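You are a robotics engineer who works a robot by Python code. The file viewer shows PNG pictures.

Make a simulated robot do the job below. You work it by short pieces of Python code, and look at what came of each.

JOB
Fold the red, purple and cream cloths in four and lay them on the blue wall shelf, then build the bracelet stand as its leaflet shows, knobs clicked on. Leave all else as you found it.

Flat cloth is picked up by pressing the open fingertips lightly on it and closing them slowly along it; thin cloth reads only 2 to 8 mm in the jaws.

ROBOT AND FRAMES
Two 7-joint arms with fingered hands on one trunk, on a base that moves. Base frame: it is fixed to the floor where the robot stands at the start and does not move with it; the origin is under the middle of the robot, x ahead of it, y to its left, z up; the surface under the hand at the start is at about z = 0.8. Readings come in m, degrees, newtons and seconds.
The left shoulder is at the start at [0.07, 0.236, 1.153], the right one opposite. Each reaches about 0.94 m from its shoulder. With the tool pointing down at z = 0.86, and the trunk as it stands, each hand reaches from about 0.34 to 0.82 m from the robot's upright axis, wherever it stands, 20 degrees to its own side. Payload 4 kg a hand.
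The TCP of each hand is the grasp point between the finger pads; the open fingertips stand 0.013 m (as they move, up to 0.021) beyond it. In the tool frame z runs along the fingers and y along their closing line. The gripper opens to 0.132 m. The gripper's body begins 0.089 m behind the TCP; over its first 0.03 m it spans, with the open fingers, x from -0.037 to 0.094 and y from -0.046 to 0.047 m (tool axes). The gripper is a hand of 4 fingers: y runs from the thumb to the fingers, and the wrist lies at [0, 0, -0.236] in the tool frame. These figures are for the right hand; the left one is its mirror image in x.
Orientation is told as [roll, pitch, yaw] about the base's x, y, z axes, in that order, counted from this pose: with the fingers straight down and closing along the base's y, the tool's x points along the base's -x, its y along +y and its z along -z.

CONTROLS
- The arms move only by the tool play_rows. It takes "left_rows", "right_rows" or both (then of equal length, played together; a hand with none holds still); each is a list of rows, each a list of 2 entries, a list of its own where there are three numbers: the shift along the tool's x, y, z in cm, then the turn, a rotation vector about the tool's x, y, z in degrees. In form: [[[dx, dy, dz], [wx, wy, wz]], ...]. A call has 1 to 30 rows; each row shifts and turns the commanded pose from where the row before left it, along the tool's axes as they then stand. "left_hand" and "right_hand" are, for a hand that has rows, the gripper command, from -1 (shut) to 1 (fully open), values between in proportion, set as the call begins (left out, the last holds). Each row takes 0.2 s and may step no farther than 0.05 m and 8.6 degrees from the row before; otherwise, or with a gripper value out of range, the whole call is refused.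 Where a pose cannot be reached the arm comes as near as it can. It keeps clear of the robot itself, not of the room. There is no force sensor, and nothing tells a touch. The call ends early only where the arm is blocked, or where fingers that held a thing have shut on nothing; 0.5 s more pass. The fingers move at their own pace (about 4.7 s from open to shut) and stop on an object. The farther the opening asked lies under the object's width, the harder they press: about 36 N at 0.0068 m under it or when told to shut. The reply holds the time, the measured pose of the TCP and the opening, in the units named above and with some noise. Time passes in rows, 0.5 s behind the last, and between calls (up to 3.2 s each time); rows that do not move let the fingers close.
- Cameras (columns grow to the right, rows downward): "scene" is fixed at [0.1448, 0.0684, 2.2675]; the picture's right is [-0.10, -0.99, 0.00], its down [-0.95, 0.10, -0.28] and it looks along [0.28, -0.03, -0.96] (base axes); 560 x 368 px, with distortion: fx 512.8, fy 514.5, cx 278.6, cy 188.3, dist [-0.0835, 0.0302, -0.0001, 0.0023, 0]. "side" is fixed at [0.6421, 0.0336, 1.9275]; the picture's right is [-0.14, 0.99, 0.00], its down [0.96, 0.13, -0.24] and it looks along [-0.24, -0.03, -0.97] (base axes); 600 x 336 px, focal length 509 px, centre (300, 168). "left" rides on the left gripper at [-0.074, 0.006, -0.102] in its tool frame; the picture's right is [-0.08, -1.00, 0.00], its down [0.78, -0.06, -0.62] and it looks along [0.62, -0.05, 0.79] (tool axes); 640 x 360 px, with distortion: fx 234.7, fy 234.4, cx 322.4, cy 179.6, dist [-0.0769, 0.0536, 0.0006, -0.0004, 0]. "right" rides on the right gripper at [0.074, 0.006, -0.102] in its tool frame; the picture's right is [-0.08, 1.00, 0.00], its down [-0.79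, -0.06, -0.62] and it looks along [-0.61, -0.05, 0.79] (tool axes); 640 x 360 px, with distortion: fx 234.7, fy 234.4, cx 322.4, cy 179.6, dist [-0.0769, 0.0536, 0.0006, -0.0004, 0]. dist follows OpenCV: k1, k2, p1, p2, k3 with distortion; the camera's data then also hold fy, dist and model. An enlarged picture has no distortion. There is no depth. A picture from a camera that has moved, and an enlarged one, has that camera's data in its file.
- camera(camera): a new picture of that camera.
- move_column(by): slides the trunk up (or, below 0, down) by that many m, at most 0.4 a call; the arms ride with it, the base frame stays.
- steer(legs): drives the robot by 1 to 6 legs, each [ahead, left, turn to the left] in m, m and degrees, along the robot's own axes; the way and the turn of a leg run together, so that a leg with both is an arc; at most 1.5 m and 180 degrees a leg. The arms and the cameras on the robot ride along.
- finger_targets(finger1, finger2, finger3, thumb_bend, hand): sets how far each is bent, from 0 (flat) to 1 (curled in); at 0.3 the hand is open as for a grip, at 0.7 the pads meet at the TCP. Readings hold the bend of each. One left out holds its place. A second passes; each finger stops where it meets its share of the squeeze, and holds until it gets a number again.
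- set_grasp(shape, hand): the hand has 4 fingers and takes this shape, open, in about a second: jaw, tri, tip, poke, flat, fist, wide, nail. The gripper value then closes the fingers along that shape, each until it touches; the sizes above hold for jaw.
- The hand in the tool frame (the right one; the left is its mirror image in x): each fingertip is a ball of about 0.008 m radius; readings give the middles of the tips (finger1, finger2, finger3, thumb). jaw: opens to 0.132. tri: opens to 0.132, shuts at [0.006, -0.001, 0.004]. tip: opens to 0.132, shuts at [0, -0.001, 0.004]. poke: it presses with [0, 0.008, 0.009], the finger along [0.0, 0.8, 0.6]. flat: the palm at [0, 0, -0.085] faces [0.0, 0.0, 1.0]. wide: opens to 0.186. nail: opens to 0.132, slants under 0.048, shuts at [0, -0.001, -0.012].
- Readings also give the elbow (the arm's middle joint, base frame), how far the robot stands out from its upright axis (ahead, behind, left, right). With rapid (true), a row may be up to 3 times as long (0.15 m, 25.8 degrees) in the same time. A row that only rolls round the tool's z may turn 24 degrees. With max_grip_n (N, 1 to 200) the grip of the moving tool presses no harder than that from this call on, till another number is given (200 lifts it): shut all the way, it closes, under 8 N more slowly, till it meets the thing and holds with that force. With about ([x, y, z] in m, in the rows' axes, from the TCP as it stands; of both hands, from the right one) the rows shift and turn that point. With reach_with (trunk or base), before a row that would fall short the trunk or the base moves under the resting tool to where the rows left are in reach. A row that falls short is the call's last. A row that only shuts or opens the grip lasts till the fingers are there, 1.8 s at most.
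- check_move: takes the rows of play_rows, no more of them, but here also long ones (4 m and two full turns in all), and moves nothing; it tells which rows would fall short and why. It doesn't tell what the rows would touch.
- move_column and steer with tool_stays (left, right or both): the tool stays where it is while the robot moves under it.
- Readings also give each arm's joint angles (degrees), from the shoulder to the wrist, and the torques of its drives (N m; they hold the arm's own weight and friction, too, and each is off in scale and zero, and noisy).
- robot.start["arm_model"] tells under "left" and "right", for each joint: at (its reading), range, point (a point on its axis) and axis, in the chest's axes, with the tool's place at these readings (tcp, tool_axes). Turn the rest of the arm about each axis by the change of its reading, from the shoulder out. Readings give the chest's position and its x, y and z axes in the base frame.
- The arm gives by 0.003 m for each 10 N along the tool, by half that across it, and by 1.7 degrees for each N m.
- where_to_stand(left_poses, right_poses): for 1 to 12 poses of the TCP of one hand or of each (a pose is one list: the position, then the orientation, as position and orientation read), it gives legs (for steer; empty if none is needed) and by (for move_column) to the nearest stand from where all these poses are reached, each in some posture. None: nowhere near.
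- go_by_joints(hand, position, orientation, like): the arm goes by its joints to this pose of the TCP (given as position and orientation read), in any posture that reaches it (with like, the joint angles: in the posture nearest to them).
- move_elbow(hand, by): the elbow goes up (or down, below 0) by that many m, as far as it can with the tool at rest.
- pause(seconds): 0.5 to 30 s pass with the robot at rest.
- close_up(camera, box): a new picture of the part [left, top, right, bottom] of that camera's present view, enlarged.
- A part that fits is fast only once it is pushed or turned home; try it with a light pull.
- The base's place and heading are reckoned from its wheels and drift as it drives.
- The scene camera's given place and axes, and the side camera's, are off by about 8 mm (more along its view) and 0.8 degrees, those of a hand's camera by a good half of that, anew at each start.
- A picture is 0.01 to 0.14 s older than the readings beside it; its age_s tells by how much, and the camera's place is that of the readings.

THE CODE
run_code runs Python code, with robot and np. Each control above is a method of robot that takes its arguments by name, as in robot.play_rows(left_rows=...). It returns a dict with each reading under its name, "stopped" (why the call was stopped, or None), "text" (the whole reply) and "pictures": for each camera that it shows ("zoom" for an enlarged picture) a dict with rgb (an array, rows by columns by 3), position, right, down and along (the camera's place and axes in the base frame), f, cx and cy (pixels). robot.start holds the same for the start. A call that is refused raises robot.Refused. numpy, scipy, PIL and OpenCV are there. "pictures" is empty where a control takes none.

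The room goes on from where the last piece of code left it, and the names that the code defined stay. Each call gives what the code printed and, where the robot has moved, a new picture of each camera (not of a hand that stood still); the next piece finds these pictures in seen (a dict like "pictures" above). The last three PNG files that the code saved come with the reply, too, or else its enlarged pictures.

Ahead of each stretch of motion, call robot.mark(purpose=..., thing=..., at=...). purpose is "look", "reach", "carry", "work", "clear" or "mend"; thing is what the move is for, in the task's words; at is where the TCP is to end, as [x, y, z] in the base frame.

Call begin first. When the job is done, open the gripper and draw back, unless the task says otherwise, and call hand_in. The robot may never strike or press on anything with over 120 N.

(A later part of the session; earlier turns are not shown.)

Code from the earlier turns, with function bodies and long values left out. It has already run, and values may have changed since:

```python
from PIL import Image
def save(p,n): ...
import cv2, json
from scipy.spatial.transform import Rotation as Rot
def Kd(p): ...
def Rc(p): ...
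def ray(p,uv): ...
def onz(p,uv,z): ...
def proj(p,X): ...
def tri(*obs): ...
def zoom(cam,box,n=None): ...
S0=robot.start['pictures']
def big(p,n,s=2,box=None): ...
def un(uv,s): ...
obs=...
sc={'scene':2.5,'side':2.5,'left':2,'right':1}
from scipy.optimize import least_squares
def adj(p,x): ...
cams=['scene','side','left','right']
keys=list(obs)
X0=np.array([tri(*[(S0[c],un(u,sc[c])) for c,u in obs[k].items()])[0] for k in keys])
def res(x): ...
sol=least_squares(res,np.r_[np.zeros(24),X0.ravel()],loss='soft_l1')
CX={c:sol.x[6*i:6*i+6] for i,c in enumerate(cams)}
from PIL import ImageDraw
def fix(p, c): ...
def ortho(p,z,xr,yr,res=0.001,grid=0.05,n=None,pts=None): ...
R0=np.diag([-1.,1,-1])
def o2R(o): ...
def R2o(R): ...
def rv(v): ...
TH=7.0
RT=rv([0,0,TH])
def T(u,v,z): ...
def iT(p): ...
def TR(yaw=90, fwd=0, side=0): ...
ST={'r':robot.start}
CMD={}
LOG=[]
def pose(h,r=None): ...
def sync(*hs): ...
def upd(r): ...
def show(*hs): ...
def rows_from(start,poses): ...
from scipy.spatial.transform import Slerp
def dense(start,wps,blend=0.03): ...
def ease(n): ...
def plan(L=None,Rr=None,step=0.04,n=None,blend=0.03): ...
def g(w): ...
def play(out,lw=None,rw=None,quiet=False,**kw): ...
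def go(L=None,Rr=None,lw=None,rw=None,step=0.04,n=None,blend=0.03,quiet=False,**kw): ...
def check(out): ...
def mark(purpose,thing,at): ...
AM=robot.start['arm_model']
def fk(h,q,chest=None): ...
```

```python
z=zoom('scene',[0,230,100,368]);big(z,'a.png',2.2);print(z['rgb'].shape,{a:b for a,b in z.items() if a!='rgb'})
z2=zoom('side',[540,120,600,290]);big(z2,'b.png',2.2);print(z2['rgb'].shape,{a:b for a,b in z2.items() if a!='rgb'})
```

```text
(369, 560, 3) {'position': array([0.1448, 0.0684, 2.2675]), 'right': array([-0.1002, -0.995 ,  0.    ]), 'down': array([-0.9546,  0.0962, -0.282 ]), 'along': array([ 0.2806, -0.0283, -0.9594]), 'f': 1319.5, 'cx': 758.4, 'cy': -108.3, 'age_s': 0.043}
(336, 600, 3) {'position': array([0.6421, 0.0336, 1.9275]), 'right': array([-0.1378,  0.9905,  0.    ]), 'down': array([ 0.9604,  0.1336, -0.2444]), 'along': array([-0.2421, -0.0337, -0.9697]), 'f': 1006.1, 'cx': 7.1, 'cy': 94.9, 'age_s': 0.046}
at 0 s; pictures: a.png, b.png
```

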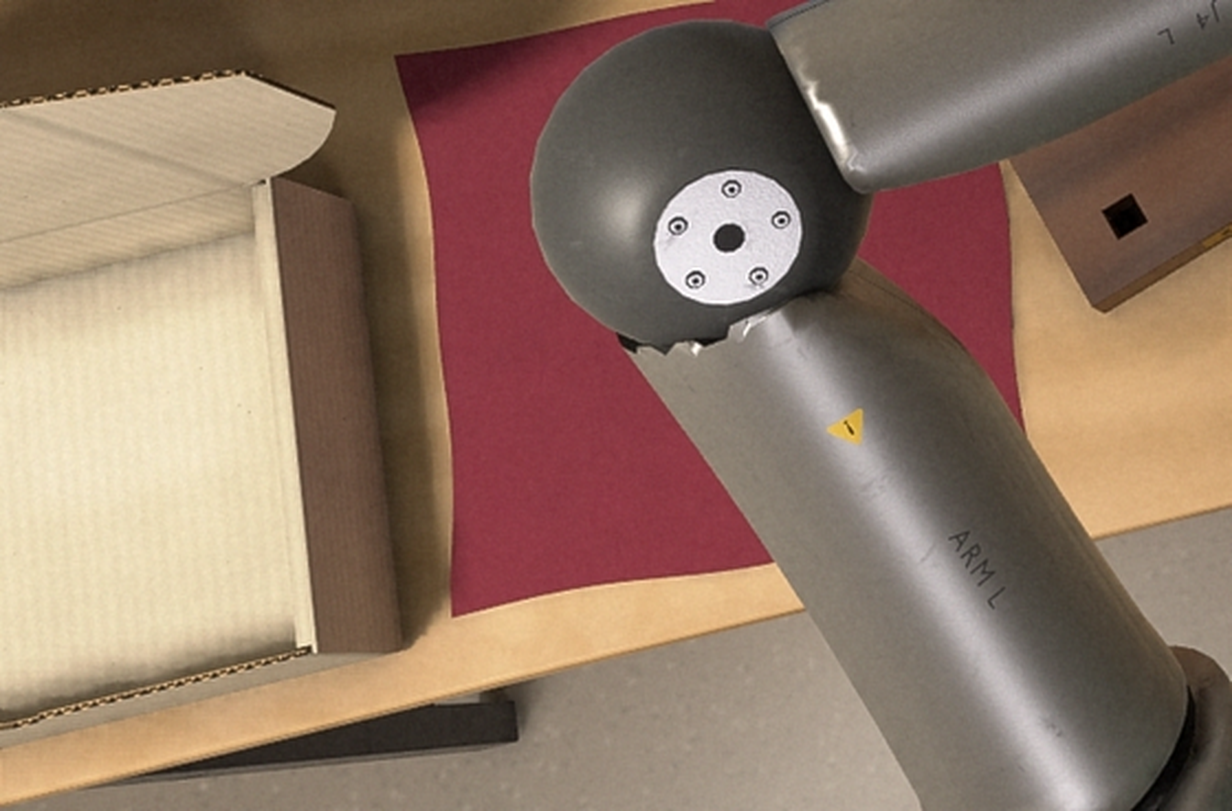

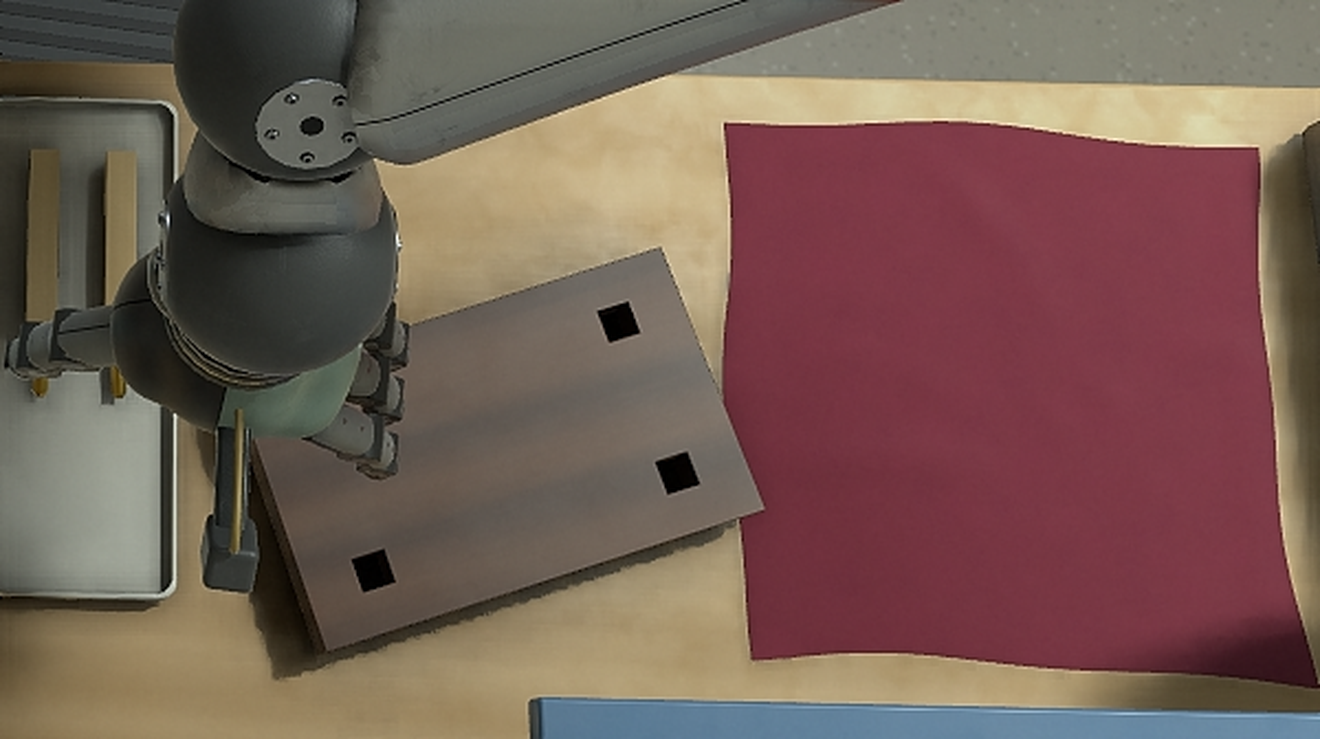

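```python
zc=fix(z,'scene')
def up(p,base,uv):
    o,v=ray(p,uv);t=((base[:2]-o[:2])@v[:2])/(v[:2]@v[:2]);return o+t*v
b1=onz(zc,un((402,650),2.2),.8);b2=onz(zc,un((349,203),2.2),.8)
print(iT(b1),iT(b2),iT(up(zc,b1,un((314,652),2.2))),iT(up(zc,b2,un((274,177),2.2))))
for zz in(.85,.9,.95,1.0,1.05,1.1):
    print(zz,[iT(onz(zc,un(q,2.2),zz)) for q in[(240,72),(336,108),(322,145),(0,103)]])
z2c=fix(z2,'side')
print([iT(onz(z2c,un(q,2.2),.8)) for q in[(724,123),(950,121),(1259,148),(1260,300),(1318,686),(1050,668),(880,652),(751,660),(724,380)]])
print([iT(onz(zc,un(q,2.2),.8)) for q in[(395,56),(452,617),(440,330)]])
print('table edge',[iT(onz(z2c,un(q,2.2),.8)) for q in[(10,62),(700,74),(1300,87)]])
```

```text
[0.297  0.6396 0.8   ] [0.5187 0.6429 0.8   ] [0.2959 0.6398 0.8952] [0.5187 0.6429 0.8826]
0.85 [array([0.5833, 0.6684, 0.85  ]), array([0.5545, 0.6243, 0.85  ]), array([0.5377, 0.6327, 0.85  ]), array([0.5948, 0.7843, 0.85  ])]
0.9 [array([0.5681, 0.6466, 0.9   ]), array([0.5403, 0.6039, 0.9   ]), array([0.5242, 0.6121, 0.9   ]), array([0.5792, 0.7583, 0.9   ])]
0.95 [array([0.5529, 0.6247, 0.95  ]), array([0.5262, 0.5836, 0.95  ]), array([0.5106, 0.5915, 0.95  ]), array([0.5636, 0.7323, 0.95  ])]
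1.0 [array([0.5378, 0.6028, 1.    ]), array([0.512 , 0.5633, 1.    ]), array([0.497 , 0.5709, 1.    ]), array([0.548 , 0.7064, 1.    ])]
1.05 [array([0.5226, 0.581 , 1.05  ]), array([0.4978, 0.543 , 1.05  ]), array([0.4835, 0.5503, 1.05  ]), array([0.5324, 0.6804, 1.05  ])]
1.1 [array([0.5074, 0.5591, 1.1   ]), array([0.4837, 0.5227, 1.1   ]), array([0.4699, 0.5297, 1.1   ]), array([0.5168, 0.6544, 1.1   ])]
[array([0.3044, 0.3295, 0.8   ]), array([0.3006, 0.4504, 0.8   ]), array([0.312 , 0.6143, 0.8   ]), array([0.3948, 0.6052, 0.8   ]), array([0.5925, 0.6113, 0.8   ]), array([0.5863, 0.4772, 0.8   ]), array([0.5802, 0.3922, 0.8   ]), array([0.5855, 0.3269, 0.8   ]), array([0.4432, 0.3215, 0.8   ])]
[array([0.5887, 0.6126, 0.8   ]), array([0.3067, 0.6145, 0.8   ]), array([0.4451, 0.6053, 0.8   ])]
table edge [array([ 0.2787, -0.052 ,  0.8   ]), array([0.2772, 0.3181, 0.8   ]), array([0.2774, 0.6403, 0.8   ])]
at 0 s; pictures: none, as the robot has not moved
```

```python
def leg_to(u,v,head=TH):
    x,y,h=ST['r']['robot x, y, heading'];D=rv([0,0,-h])@(T(u,v,0)-np.array([x,y,0]));th=np.radians(head-h)
    if abs(th)<1e-4: return [float(D[0]),float(D[1]),0.]
    V=np.array([[np.sin(th),-(1-np.cos(th))],[1-np.cos(th),np.sin(th)]])/th
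    a=np.linalg.solve(V,D[:2]);return [float(a[0]),float(a[1]),float(head-h)]
def drive(u,v,head=TH,**kw):
    r=upd(robot.steer(legs=[leg_to(u,v,head)],**kw));sync()
    x,y,h=r['robot x, y, heading'];print('base uv',iT([x,y,0])[:2],h);show();return r
mark('reach','red cloth',T(0.396,0.532,1.014))
r=drive(-0.08,0.44)
print(r['text'])
```

```text
base uv [-0.0794  0.4478] 7.1
left t=3.3 uvz [0.3968 0.5371 1.0144] err mm [0. 0. 0.] deg [0. 0. 0.] w 0.132 q [133.3, 22.7, -114.3, 108.9, -71.3, 35.4, -96.6] elb [0.2409 0.7876 1.3711]
right t=3.3 uvz [0.4066 0.1622 0.9661] err mm [0. 0. 0.] deg [0. 0. 0.] w 0.132 q [136.7, 45.8, -130.1, 113.5, -74.1, 26.2, 60.3] elb [ 0.1835 -0.0235  1.3281]
time_s: 3.3
left_position: [0.3284, 0.5815, 1.0144]
left_orientation: [0.0, 0.2, 7.0]
left_gripper_width: 0.132
left_shape: jaw
left_bend: [0.3, 0.3, 0.3, 0.3]
left_fingertips: [[-0.0231, 0.074, 0.0049], [0.001, 0.0735, 0.0058], [0.0226, 0.0738, 0.0047], [-0.0003, -0.0769, 0.0038]]
left_joint angles: [133.3, 22.7, -114.3, 108.9, -71.3, 35.4, -96.6]
left_joint torques: [18.52, 0.37, 6.33, -4.97, 0.35, 0.26, 0.27]
left_elbow: [0.1431, 0.8111, 1.3711]
right_position: [0.3838, 0.2105, 0.9661]
right_orientation: [0.0, -0.2, 7.0]
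right_gripper_width: 0.132
right_shape: jaw
right_bend: [0.3, 0.3, 0.3, 0.3]
right_fingertips: [[0.0229, 0.0737, 0.0051], [0.0, 0.0743, 0.0046], [-0.0225, 0.0742, 0.0058], [0.0003, -0.0748, 0.0042]]
right_joint angles: [136.7, 45.8, -130.1, 113.5, -74.1, 26.2, 60.3]
right_joint torques: [13.42, -6.28, 6.0, -2.52, 0.11, 0.1, 0.09]
right_elbow: [0.185, -0.001, 1.3281]
trunk travel left (down, up): [-0.633, 0.307]
robot x, y, heading: [-0.1334, 0.4348, 7.1]
stands out: [0.58, 0.29, 0.42, 0.55]
chest position: [-0.1289, 0.4313, 1.1532]
chest axes: [[0.9926, 0.1217, -0.0034], [-0.1217, 0.9926, 0.0006], [0.0035, -0.0002, 1.0]]
at 3 s; pictures: scene, right, left, side
```

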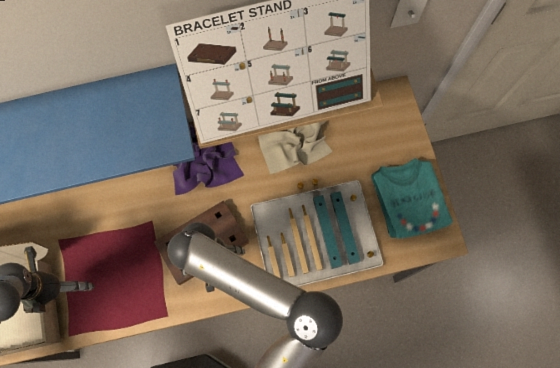

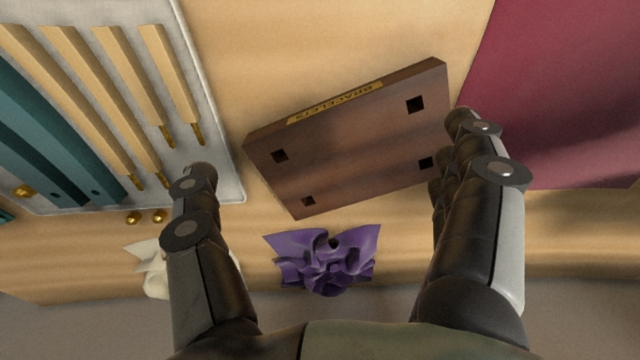

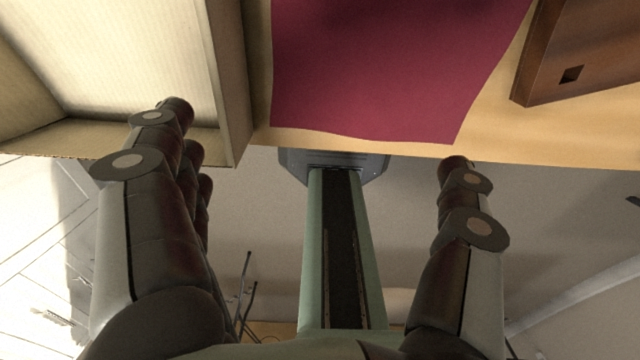

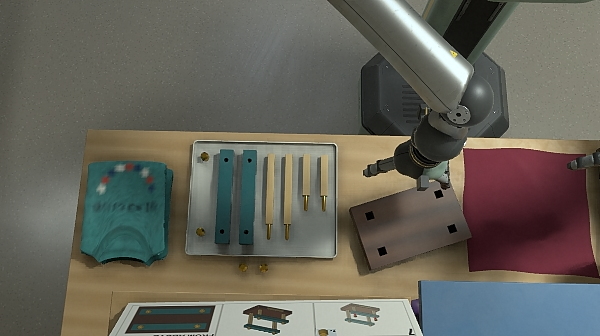

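```python
def inT(p):
    q=dict(p)
    for k in('position','right','down','along'): q[k]=iT(p[k])
    return q
def orthoT(p,z,ur,vr,res=0.001,grid=0.05,n=None,pts=None): return ortho(inT(p),z,ur,vr,res,grid,n,pts)
S1=dict(seen)
PIC={'S0':S0,'S1':S1}
Z1={'tray':zoom('side',[175,130,345,285]),'board':zoom('side',[335,165,485,285]),'purple':zoom('scene',[160,130,260,205]),'cream':zoom('scene',[245,110,345,185]),'traysc':zoom('scene',[240,170,400,300])}
def side_by(ns,n,vert=False):
    I=[Image.open(x).convert('RGB') for x in ns]
    if vert:
        O=Image.new('RGB',(max(i.width for i in I),sum(i.height for i in I)));y=0
        for i in I: O.paste(i,(0,y));y+=i.height
    else:
        O=Image.new('RGB',(sum(i.width for i in I),max(i.height for i in I)));x=0
        for i in I: O.paste(i,(x,0));x+=i.width
    O.save(n)
orthoT(S1['left'],.8,(0.25,0.62),(0.2,0.7),0.0007,0.05,'/tmp/1.png')
orthoT(fix(S1['scene'],'scene'),.8,(0.25,0.62),(0.2,0.7),0.0007,0.05,'/tmp/2.png')
side_by(['/tmp/1.png','/tmp/2.png'],'a.png')
orthoT(S1['right'],.8,(0.3,0.9),(-0.3,0.65),0.0007,0.05,'b.png')
orthoT(fix(Z1['purple'],'scene'),.8,(0.58,0.86),(-0.02,0.3),0.0005,0.05,'/tmp/1.png')
orthoT(fix(Z1['cream'],'scene'),.8,(0.58,0.86),(-0.3,0.02),0.0005,0.05,'/tmp/2.png')
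side_by(['/tmp/1.png','/tmp/2.png'],'c.png')
```

```text
at 3 s; pictures: 1.png, 2.png, c.png
```

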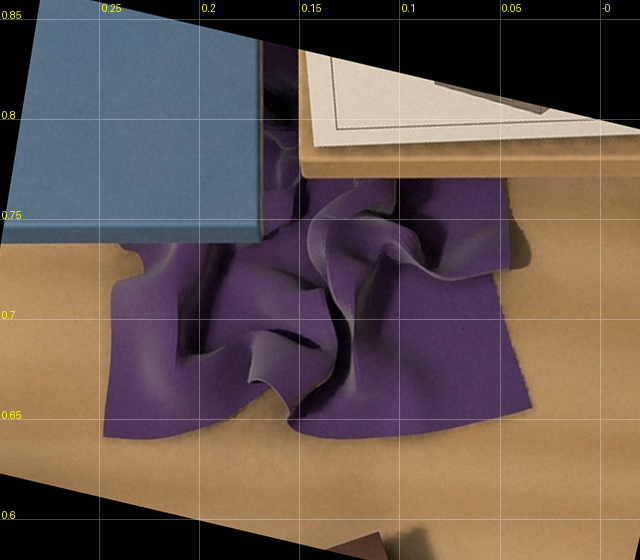

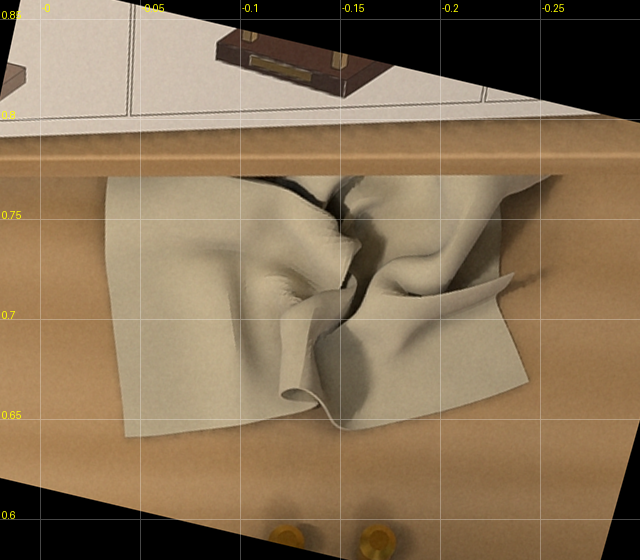

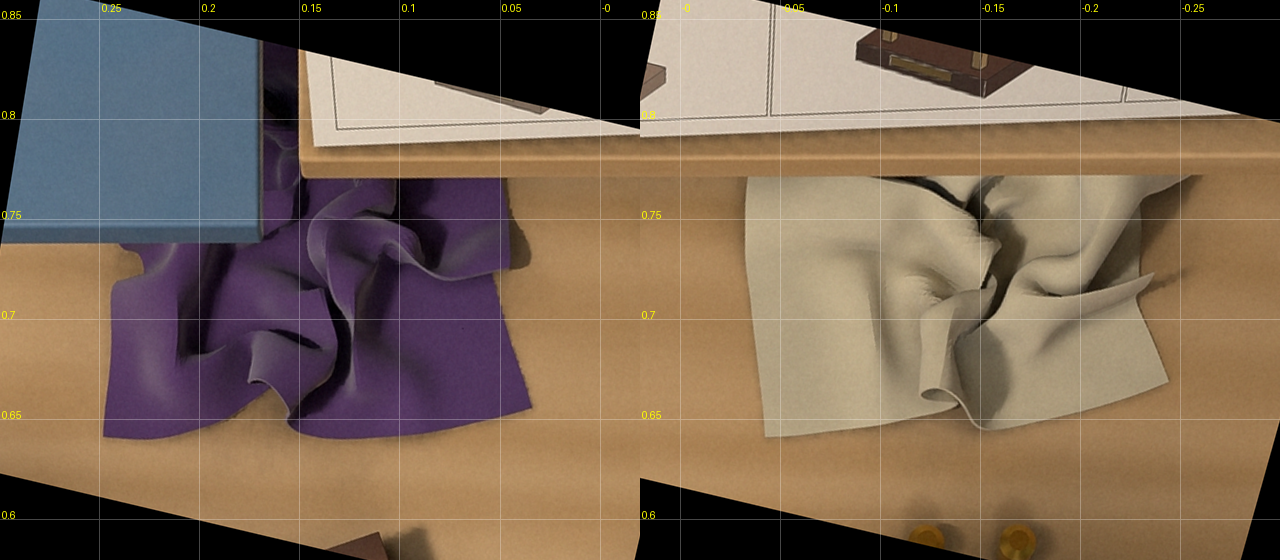

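View /workdir/runs/start0/a.png

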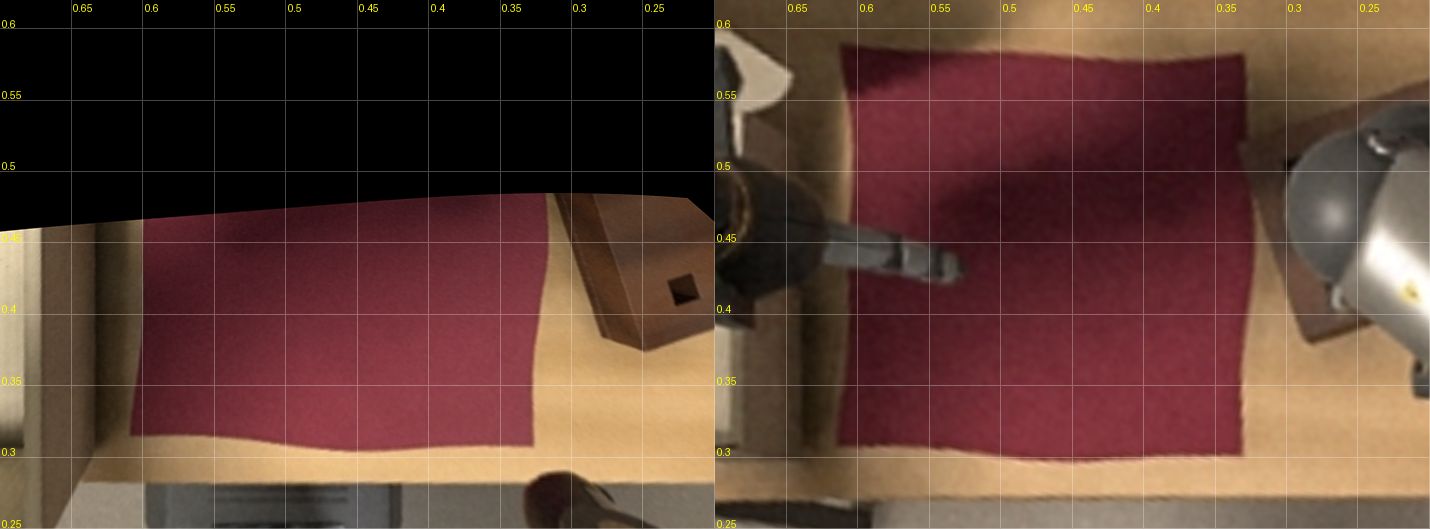

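View /workdir/runs/start0/b.png

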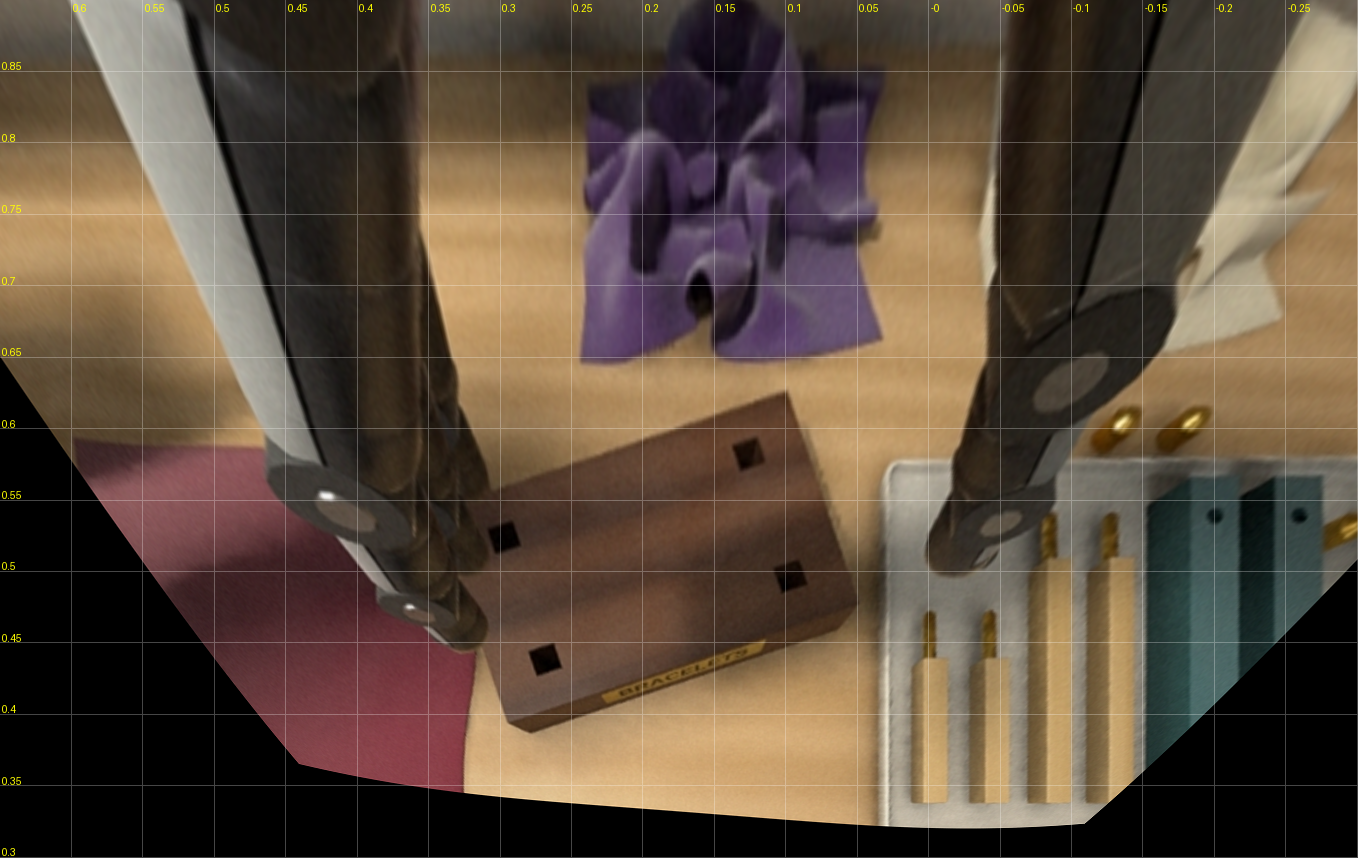

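```python
def orth2(items,z,ur,vr,res,n,grid=0.05,pts=None,vert=False):
    ns=[]
    for i,p in enumerate(items):
        ns.append('/tmp/t%d.bmp'%i);orthoT(p,z,ur,vr,res,grid,ns[-1],pts)
    side_by(ns,n,vert)
out=plan([(T(0.41,0.54,0.97),TR(60,0,3)),(T(0.445,0.55,0.88),TR(90,0,6))],[(T(0.425,0.29,0.95),TR(55)),(T(0.445,0.367,0.88),TR(90))],n=16)
t=check(out)
```

```text
every row is in reach
left fingertips at the last pose, as now bent (base frame): [[0.297, 0.615, 0.878], [0.3, 0.592, 0.876], [0.303, 0.569, 0.874], [0.449, 0.61, 0.877]]
right fingertips at the last pose, as now bent (base frame): [[0.325, 0.387, 0.876], [0.323, 0.41, 0.876], [0.32, 0.433, 0.876], [0.47, 0.428, 0.877]]
at 3 s; pictures: scene, side
```

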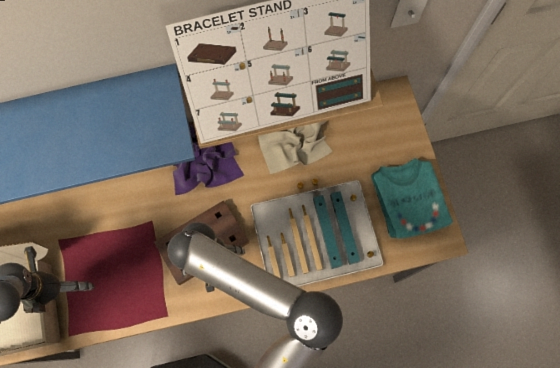

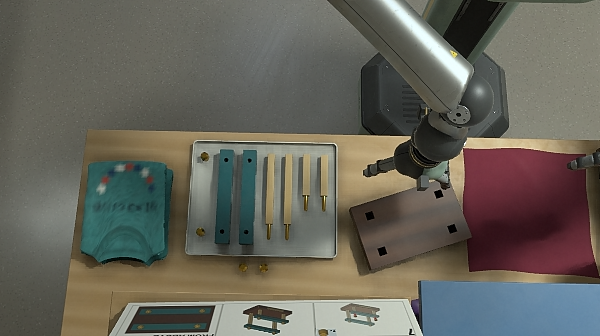

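```python
mark('reach','red cloth',T(0.448,0.367,0.815))
r=go([(T(0.40,0.535,0.97),TR(60,0,3)),(T(0.415,0.54,0.90),TR(90,0,6))],[(T(0.42,0.29,0.95),TR(55)),(T(0.435,0.36,0.90),TR(90))],lw=0.036,rw=0.036,n=16)
print(r['left_fingertips'],r['right_fingertips'],r['left_joint torques'],r['right_joint torques'])
```

```text
left t=7.6 uvz [0.4139 0.5411 0.9009] err mm [-1.1  1.1  0.9] deg [ 0.1  0.2 -0.2] w 0.0362 q [119.8, 16.7, -118.1, 105.9, -70.9, 21.9, -5.5] elb [0.2931 0.7539 1.3112]
right t=7.6 uvz [0.4346 0.3609 0.9009] err mm [-0.4  0.9  0.9] deg [-0.   0.1 -0.2] w 0.0354 q [125.3, 15.6, -127.4, 104.4, -56.1, 26.4, -4.3] elb [0.2802 0.14   1.335 ]
[[-0.0225, 0.0252, 0.0052], [0.0002, 0.0251, 0.0052], [0.0229, 0.0254, 0.0056], [0.0006, -0.028, 0.0033]] [[0.0239, 0.0253, 0.0051], [0.0002, 0.0252, 0.0052], [-0.023, 0.0245, 0.0047], [-0.0004, -0.0283, 0.0043]] [21.8, 1.25, 6.82, -3.02, 0.02, 0.3, 0.3] [17.41, 0.97, 5.56, -2.28, -0.03, 0.1, 0.16]
at 8 s; pictures: scene, right, left, side
```

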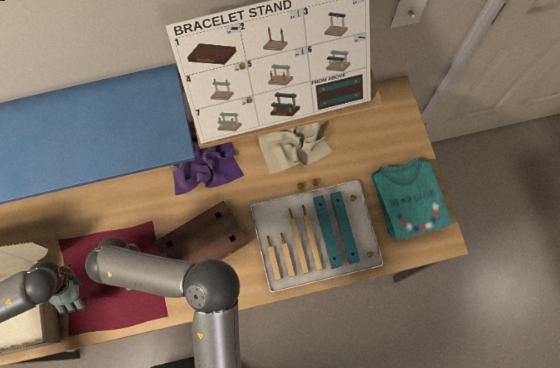

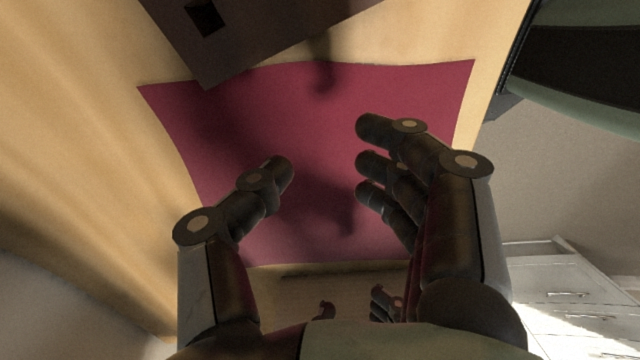

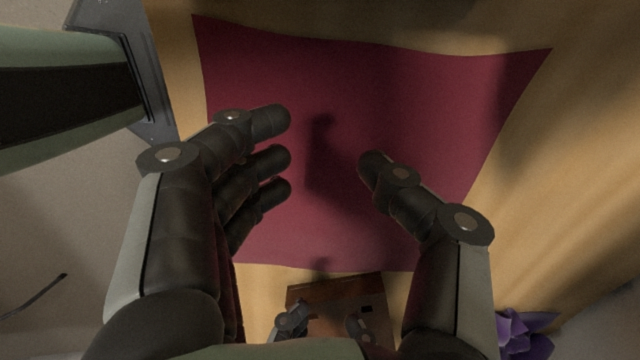

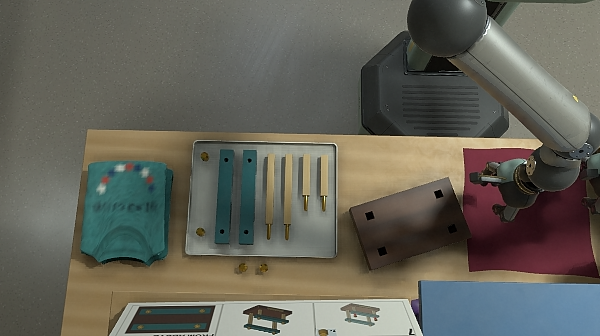

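```python
S2=dict(seen);PIC['S2']=S2
orth2([S2['left'],S2['right']],.8,(0.25,0.65),(0.22,0.68),0.0007,'a.png')
for c,uvs in(('left',[(192,14),(552,48)]),('right',[(137,87),(474,59)])):
    print(c,[iT(onz(S2[c],q,.8)) for q in uvs])
print(iT(tri((S2['right'],(474,59)),(S1['left'],(453,144)))[0]),iT(tri((S2['left'],(192,14)),(S1['left'],(270,126)))[0]))
```

```text
left [array([0.3116, 0.6116, 0.8   ]), array([0.5916, 0.6089, 0.8   ])]
right [array([0.5895, 0.3322, 0.8   ]), array([0.3096, 0.333 , 0.8   ])]
[0.3134 0.3313 0.8076] [0.303  0.6126 0.7776]
at 8 s; pictures: a.png
```

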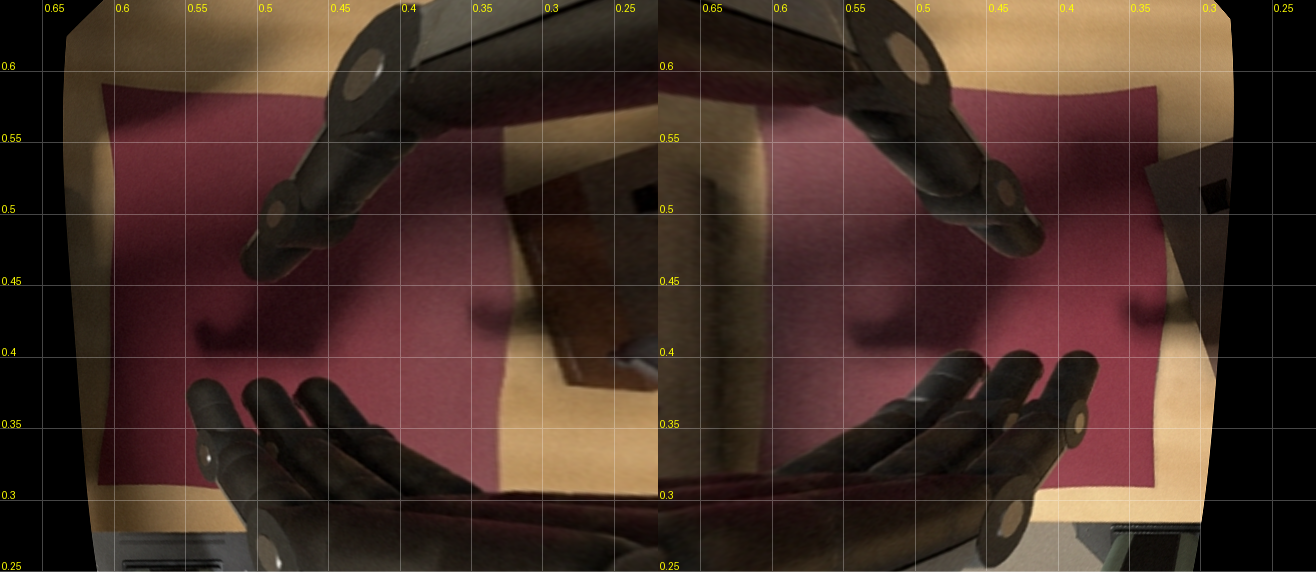

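```python
def jac(h,r=None):
    r=r or ST['r'];p,R,pts,axs=fk(h,r[h+'_joint angles'],(np.array(r['chest position']),np.array(r['chest axes']).T))
    return np.cross(axs,p-pts),axs
def force(h,ref,r=None):
    # force of the world on the tool (table axes), from the change in drive torques
    r=r or ST['r'];Jv,ax=jac(h,r);d=np.array(r[h+'_joint torques'])-np.array(ref[h+'_joint torques'])
    w=np.array([.5,.5,.7,.7,1.5,1.5,1.5])
    return iT(-np.linalg.lstsq(Jv*w[:,None],d*w,rcond=None)[0])
def rel(h,d,Rw=None):
    p,R=CMD[h];return (p+RT@np.array(d,float),R if Rw is None else RT@rv(Rw)@RT.T@R)
def errT(h): return np.round(iT(pose(h)[0]-CMD[h][0])*1e3,1)
r=go([(T(0.425,0.545,0.85),TR(90,0,3)),(T(0.448,0.545,0.835),TR(90,0,2)),(T(0.448,0.545,0.821),TR(90,0,2))],[(T(0.448,0.375,0.84),TR(90)),(T(0.448,0.375,0.821),TR(90))],step=0.025,blend=0.012)
ref=r
done={'left':False,'right':False}
for k in range(6):
    r=go(*[None if done[h] else [rel(h,[0,0,-0.0025])] for h in('left','right')],n=1,quiet=True)
    for h in('left','right'):
        F=force(h,ref);print(k,h,'z cmd %.4f'%CMD[h][0][2],'err',errT(h),'F',np.round(F,1),r[h+'_bend'],r[h+'_gripper_width'])
        if F[2]>3: done[h]=True
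    if all(done.values()):break
```

```text
left t=9.0 uvz [0.4473 0.5461 0.8218] err mm [-0.7  1.1  0.8] deg [ 0.  -0.1 -0.1] w 0.0362 q [111.2, 17.6, -123.3, 99.3, -62.7, 15.1, -10.8] elb [0.3129 0.7603 1.2591]
right t=9.0 uvz [0.4465 0.3765 0.8216] err mm [-1.5  1.5  0.6] deg [-0.1  0.2 -0.2] w 0.0354 q [114.1, 12.3, -127.6, 98.4, -55.2, 18.8, -5.8] elb [0.3126 0.1589 1.276 ]
0 left z cmd 0.8185 err [-0.9  0.1  1.4] F [-0.   0.1  1. ] [0.59, 0.59, 0.59, 0.58] 0.0362
0 right z cmd 0.8185 err [-0.9  0.8  1.3] F [-0.1 -0.6  2.3] [0.59, 0.59, 0.59, 0.59] 0.0354
1 left z cmd 0.8160 err [-1.1  0.5  1. ] F [0.3 0.2 1.1] [0.59, 0.59, 0.59, 0.58] 0.0362
1 right z cmd 0.8160 err [-0.8  0.6  3.7] F [0.  0.1 6.4] [0.59, 0.59, 0.59, 0.59] 0.0354
2 left z cmd 0.8135 err [-1.2  0.6  2.2] F [-0.1 -0.3  1.9] [0.59, 0.59, 0.59, 0.58] 0.0362
2 right z cmd 0.8160 err [-0.6  0.6  3.6] F [ 0.  -0.   6.5] [0.59, 0.59, 0.59, 0.59] 0.0362
3 left z cmd 0.8110 err [-0.9  0.3  3.8] F [-0.4  0.1  7.2] [0.59, 0.59, 0.6, 0.58] 0.0367
3 right z cmd 0.8160 err [-0.7  0.6  3.7] F [0.8 0.2 5.5] [0.59, 0.59, 0.59, 0.6] 0.0354
at 11 s; pictures: scene, right, left, side
```

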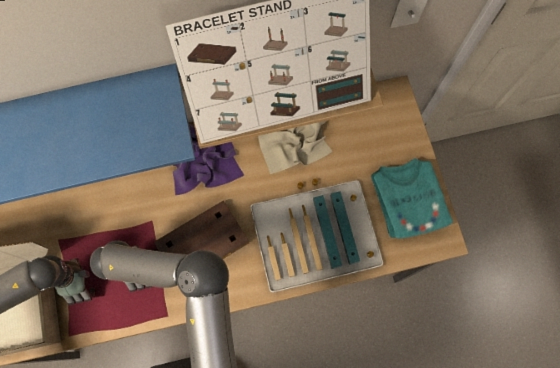

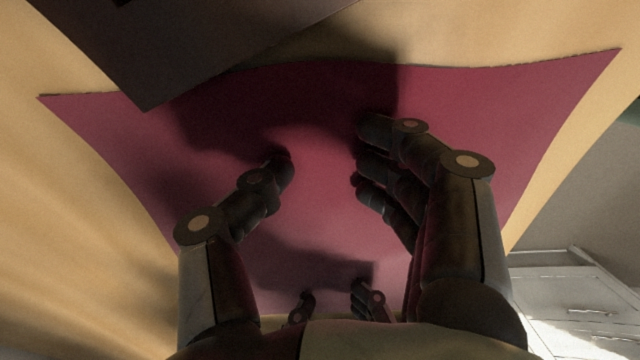

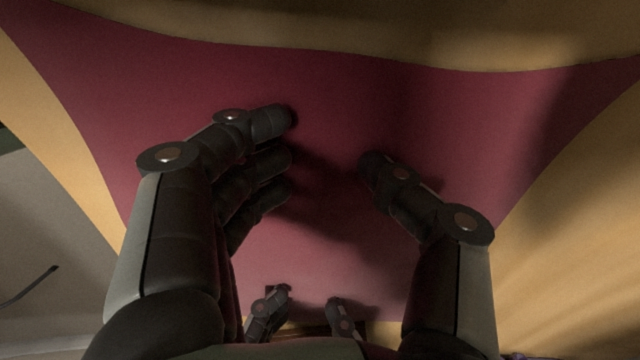

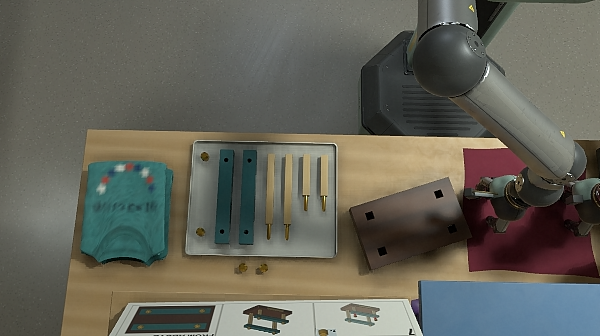

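```python
r=ST['r']
def tips(h,r=None):
    r=r or ST['r'];p,R=pose(h,r);return np.array([iT(p+R@np.array(t)) for t in r[h+'_fingertips']])
print(tips('left'),tips('right'),sep='\n')
zoom('left',[220,70,440,230],'a.png');zoom('right',[220,70,440,230],'b.png');zoom('scene',[0,220,120,330],'c.png')
```

```text
[[0.422  0.568  0.8103]
 [0.422  0.5453 0.8096]
 [0.4216 0.5227 0.8085]
 [0.4751 0.5447 0.8115]]
[[0.4217 0.3528 0.8151]
 [0.4219 0.3753 0.8151]
 [0.421  0.3988 0.8151]
 [0.4743 0.3751 0.8155]]
at 11 s; pictures: a.png, b.png, c.png
```

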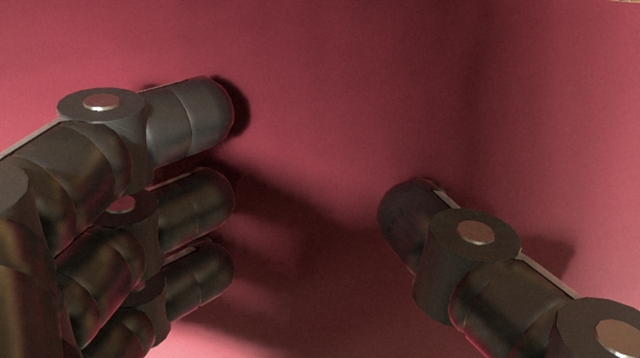

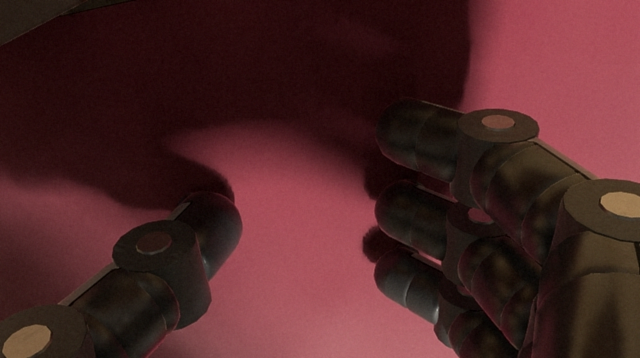

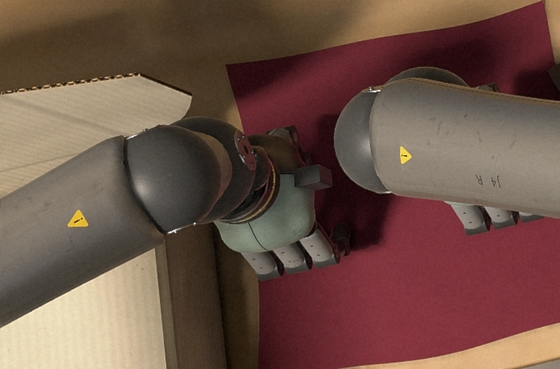

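```python
mark('work','red cloth',T(0.448,0.375,0.816))
go([(T(0.4485,0.545,0.8103),TR(90,-1.2,0.5))],[(T(0.448,0.375,0.816),TR(90,-0.7,0))],n=1,quiet=True)
def hold(n,lw=None,rw=None,hs=None,**kw):
    hs=hs or [h for h,w in(('left',lw),('right',rw)) if w is not None]
    return play({h:[CMD[h]]*n for h in hs},lw,rw,**kw)
r=hold(7,0,0,max_grip_n=20)
for h in('left','right'): print(np.round(force(h,ref),1),r[h+'_bend']);print(tips(h))
```

```text
left t=15.5 uvz [0.4491 0.5444 0.815 ] err mm [ 0.6 -0.6  4.7] deg [-0.2 -0.2 -0.1] w 0.0 q [109.9, 18.3, -123.3, 97.9, -61.6, 15.9, -12.3] elb [0.3145 0.7646 1.2521]
right t=15.5 uvz [0.4482 0.3757 0.8192] err mm [0.2 0.7 3.2] deg [ 0.2 -0.3 -0.2] w 0.0011 q [113.7, 12.4, -127.7, 97.7, -55.0, 19.1, -6.4] elb [0.3135 0.1581 1.2731]
[ 2.  -0.8  8.7] [0.78, 0.71, 0.77, 0.72]
[[0.4592 0.5672 0.8149]
 [0.4436 0.5459 0.8111]
 [0.4572 0.5203 0.8134]
 [0.4555 0.5445 0.8125]]
[2.  0.5 4.7] [0.76, 0.72, 0.75, 0.67]
[[0.4537 0.3523 0.8194]
 [0.4446 0.3755 0.8143]
 [0.4524 0.3978 0.8165]
 [0.4613 0.3756 0.8159]]
at 16 s; pictures: scene, right, left, side
```

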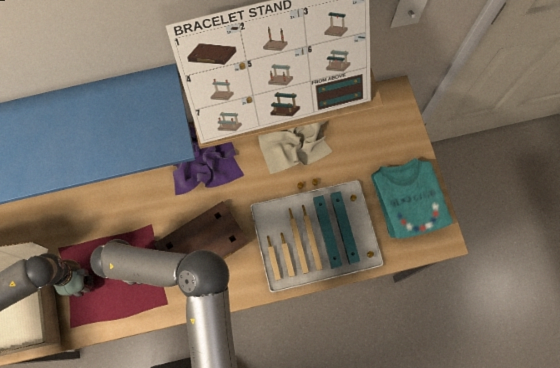

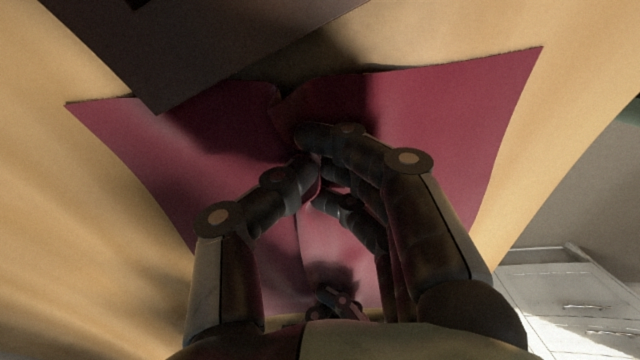

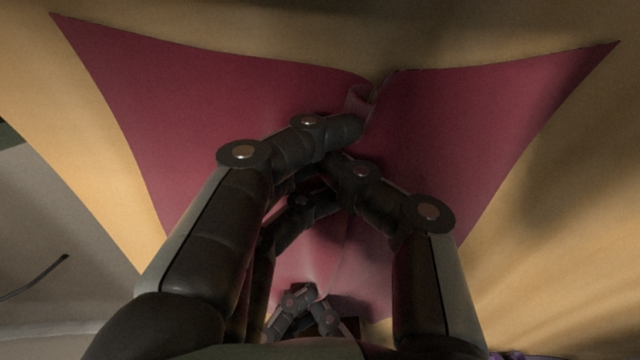

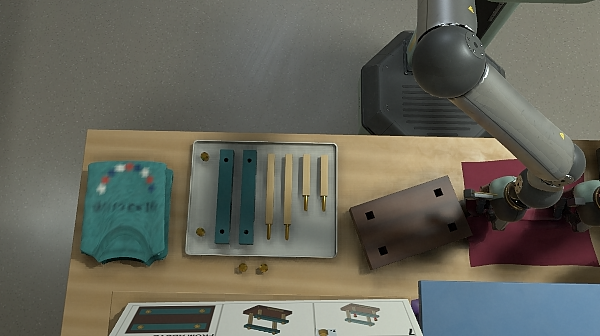

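```python
def bright(p,n,gam=0.6,s=1):
    im=(255*(p['rgb']/255.)**gam).astype('u1');I=Image.fromarray(im)
    if s!=1:I=I.resize((int(I.width*s),int(I.height*s)),Image.LANCZOS)
    I.save(n)
bright(zoom('left',[240,50,440,330]),'a.png',s=1.7);bright(zoom('right',[220,60,420,330]),'b.png',s=1.7);bright(zoom('side',[450,145,600,280]),'c.png',0.8,s=1.7)
```

```text
at 16 s; pictures: a.png, b.png, c.png
```

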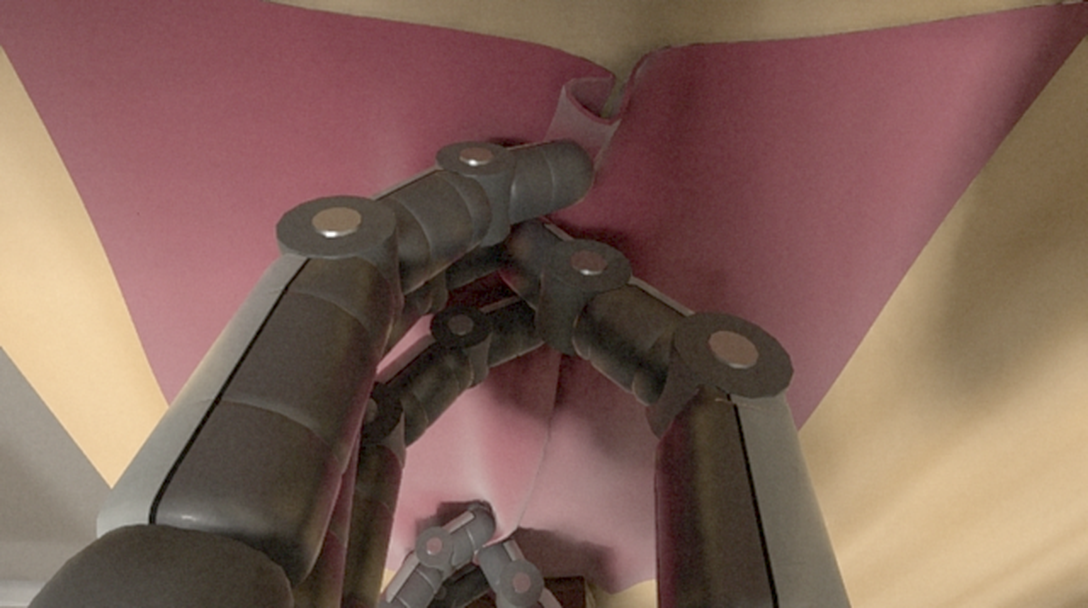

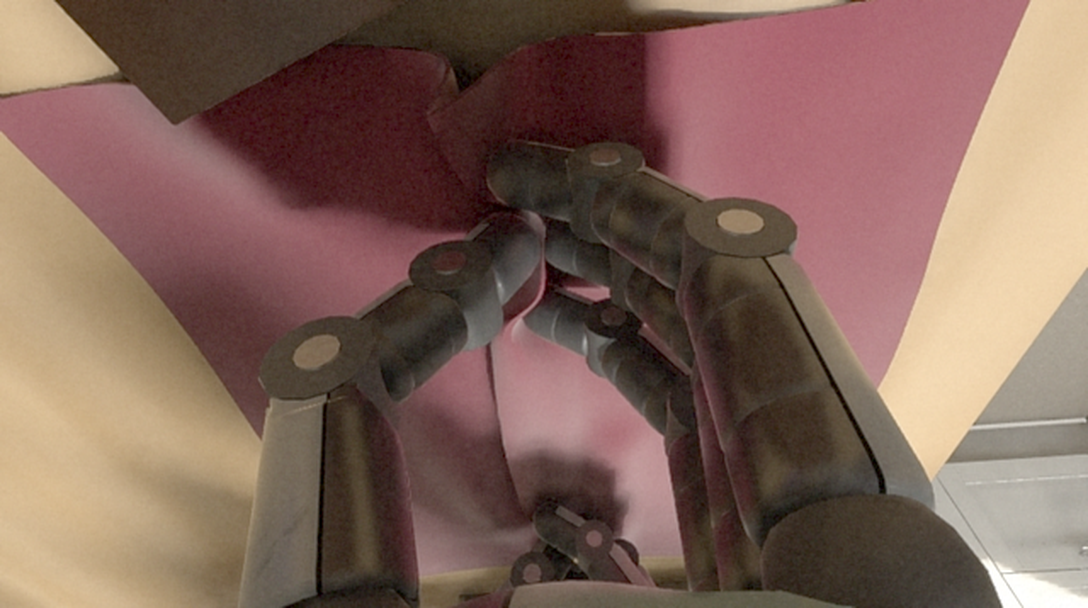

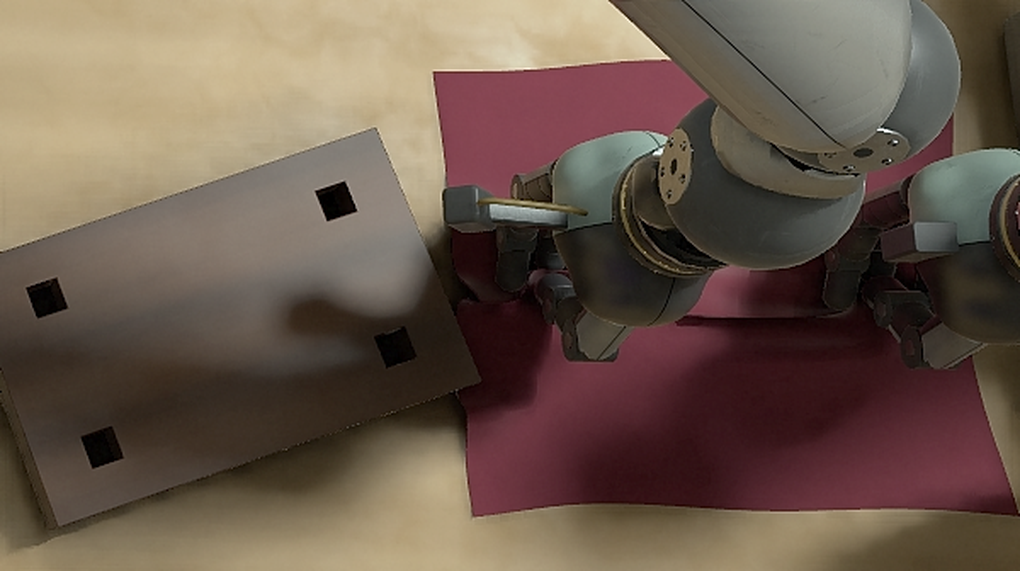

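```python
r=go([(T(0.44,0.545,0.87),TR(90,0,0.5))],[(T(0.44,0.375,0.874),TR(90,0,0))],step=0.015)
for h in('left','right'): print(r[h+'_bend'])
```

```text
left t=17.2 uvz [0.4388 0.5448 0.8716] err mm [-1.2 -0.2  1.6] deg [ 0.2  0.2 -0.1] w 0.0 q [115.8, 20.5, -119.6, 102.7, -66.0, 19.1, -10.2] elb [0.2988 0.7765 1.2849]
right t=17.2 uvz [0.4391 0.3753 0.8744] err mm [-0.9  0.3  0.4] deg [-0.   0.2 -0.2] w 0.0 q [119.6, 14.5, -124.2, 101.5, -58.9, 22.9, -5.1] elb [0.2971 0.147  1.3059]
[0.76, 0.7, 0.76, 0.73]
[0.77, 0.7, 0.76, 0.69]
at 17 s; pictures: scene, right, left, side
```

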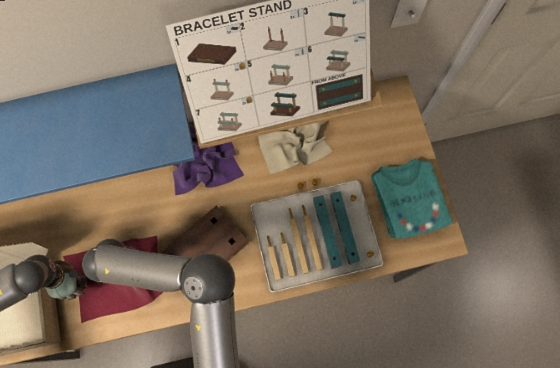

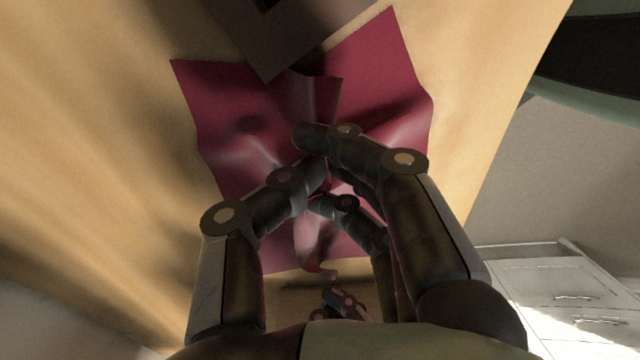

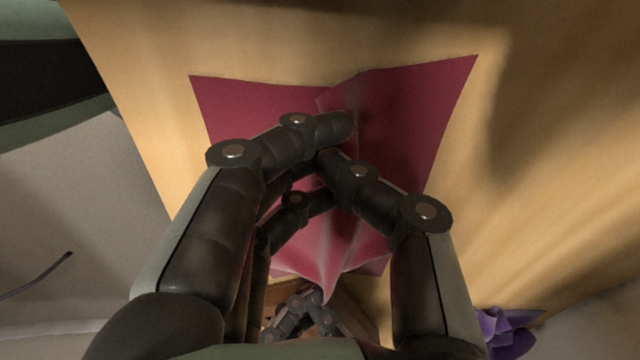

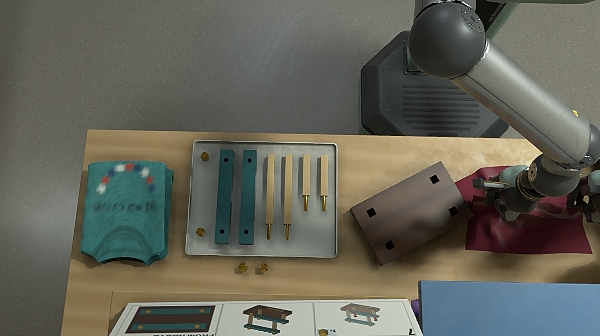

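```python
S3=dict(seen);PIC['S3']=S3
bright(zoom('right',[150,0,450,170]),'a.png',s=1.7);bright(zoom('left',[170,40,500,330]),'b.png',s=1.7);bright(zoom('side',[340,140,600,280]),'c.png',0.8,s=2)
```

```text
at 17 s; pictures: a.png, b.png, c.png
```

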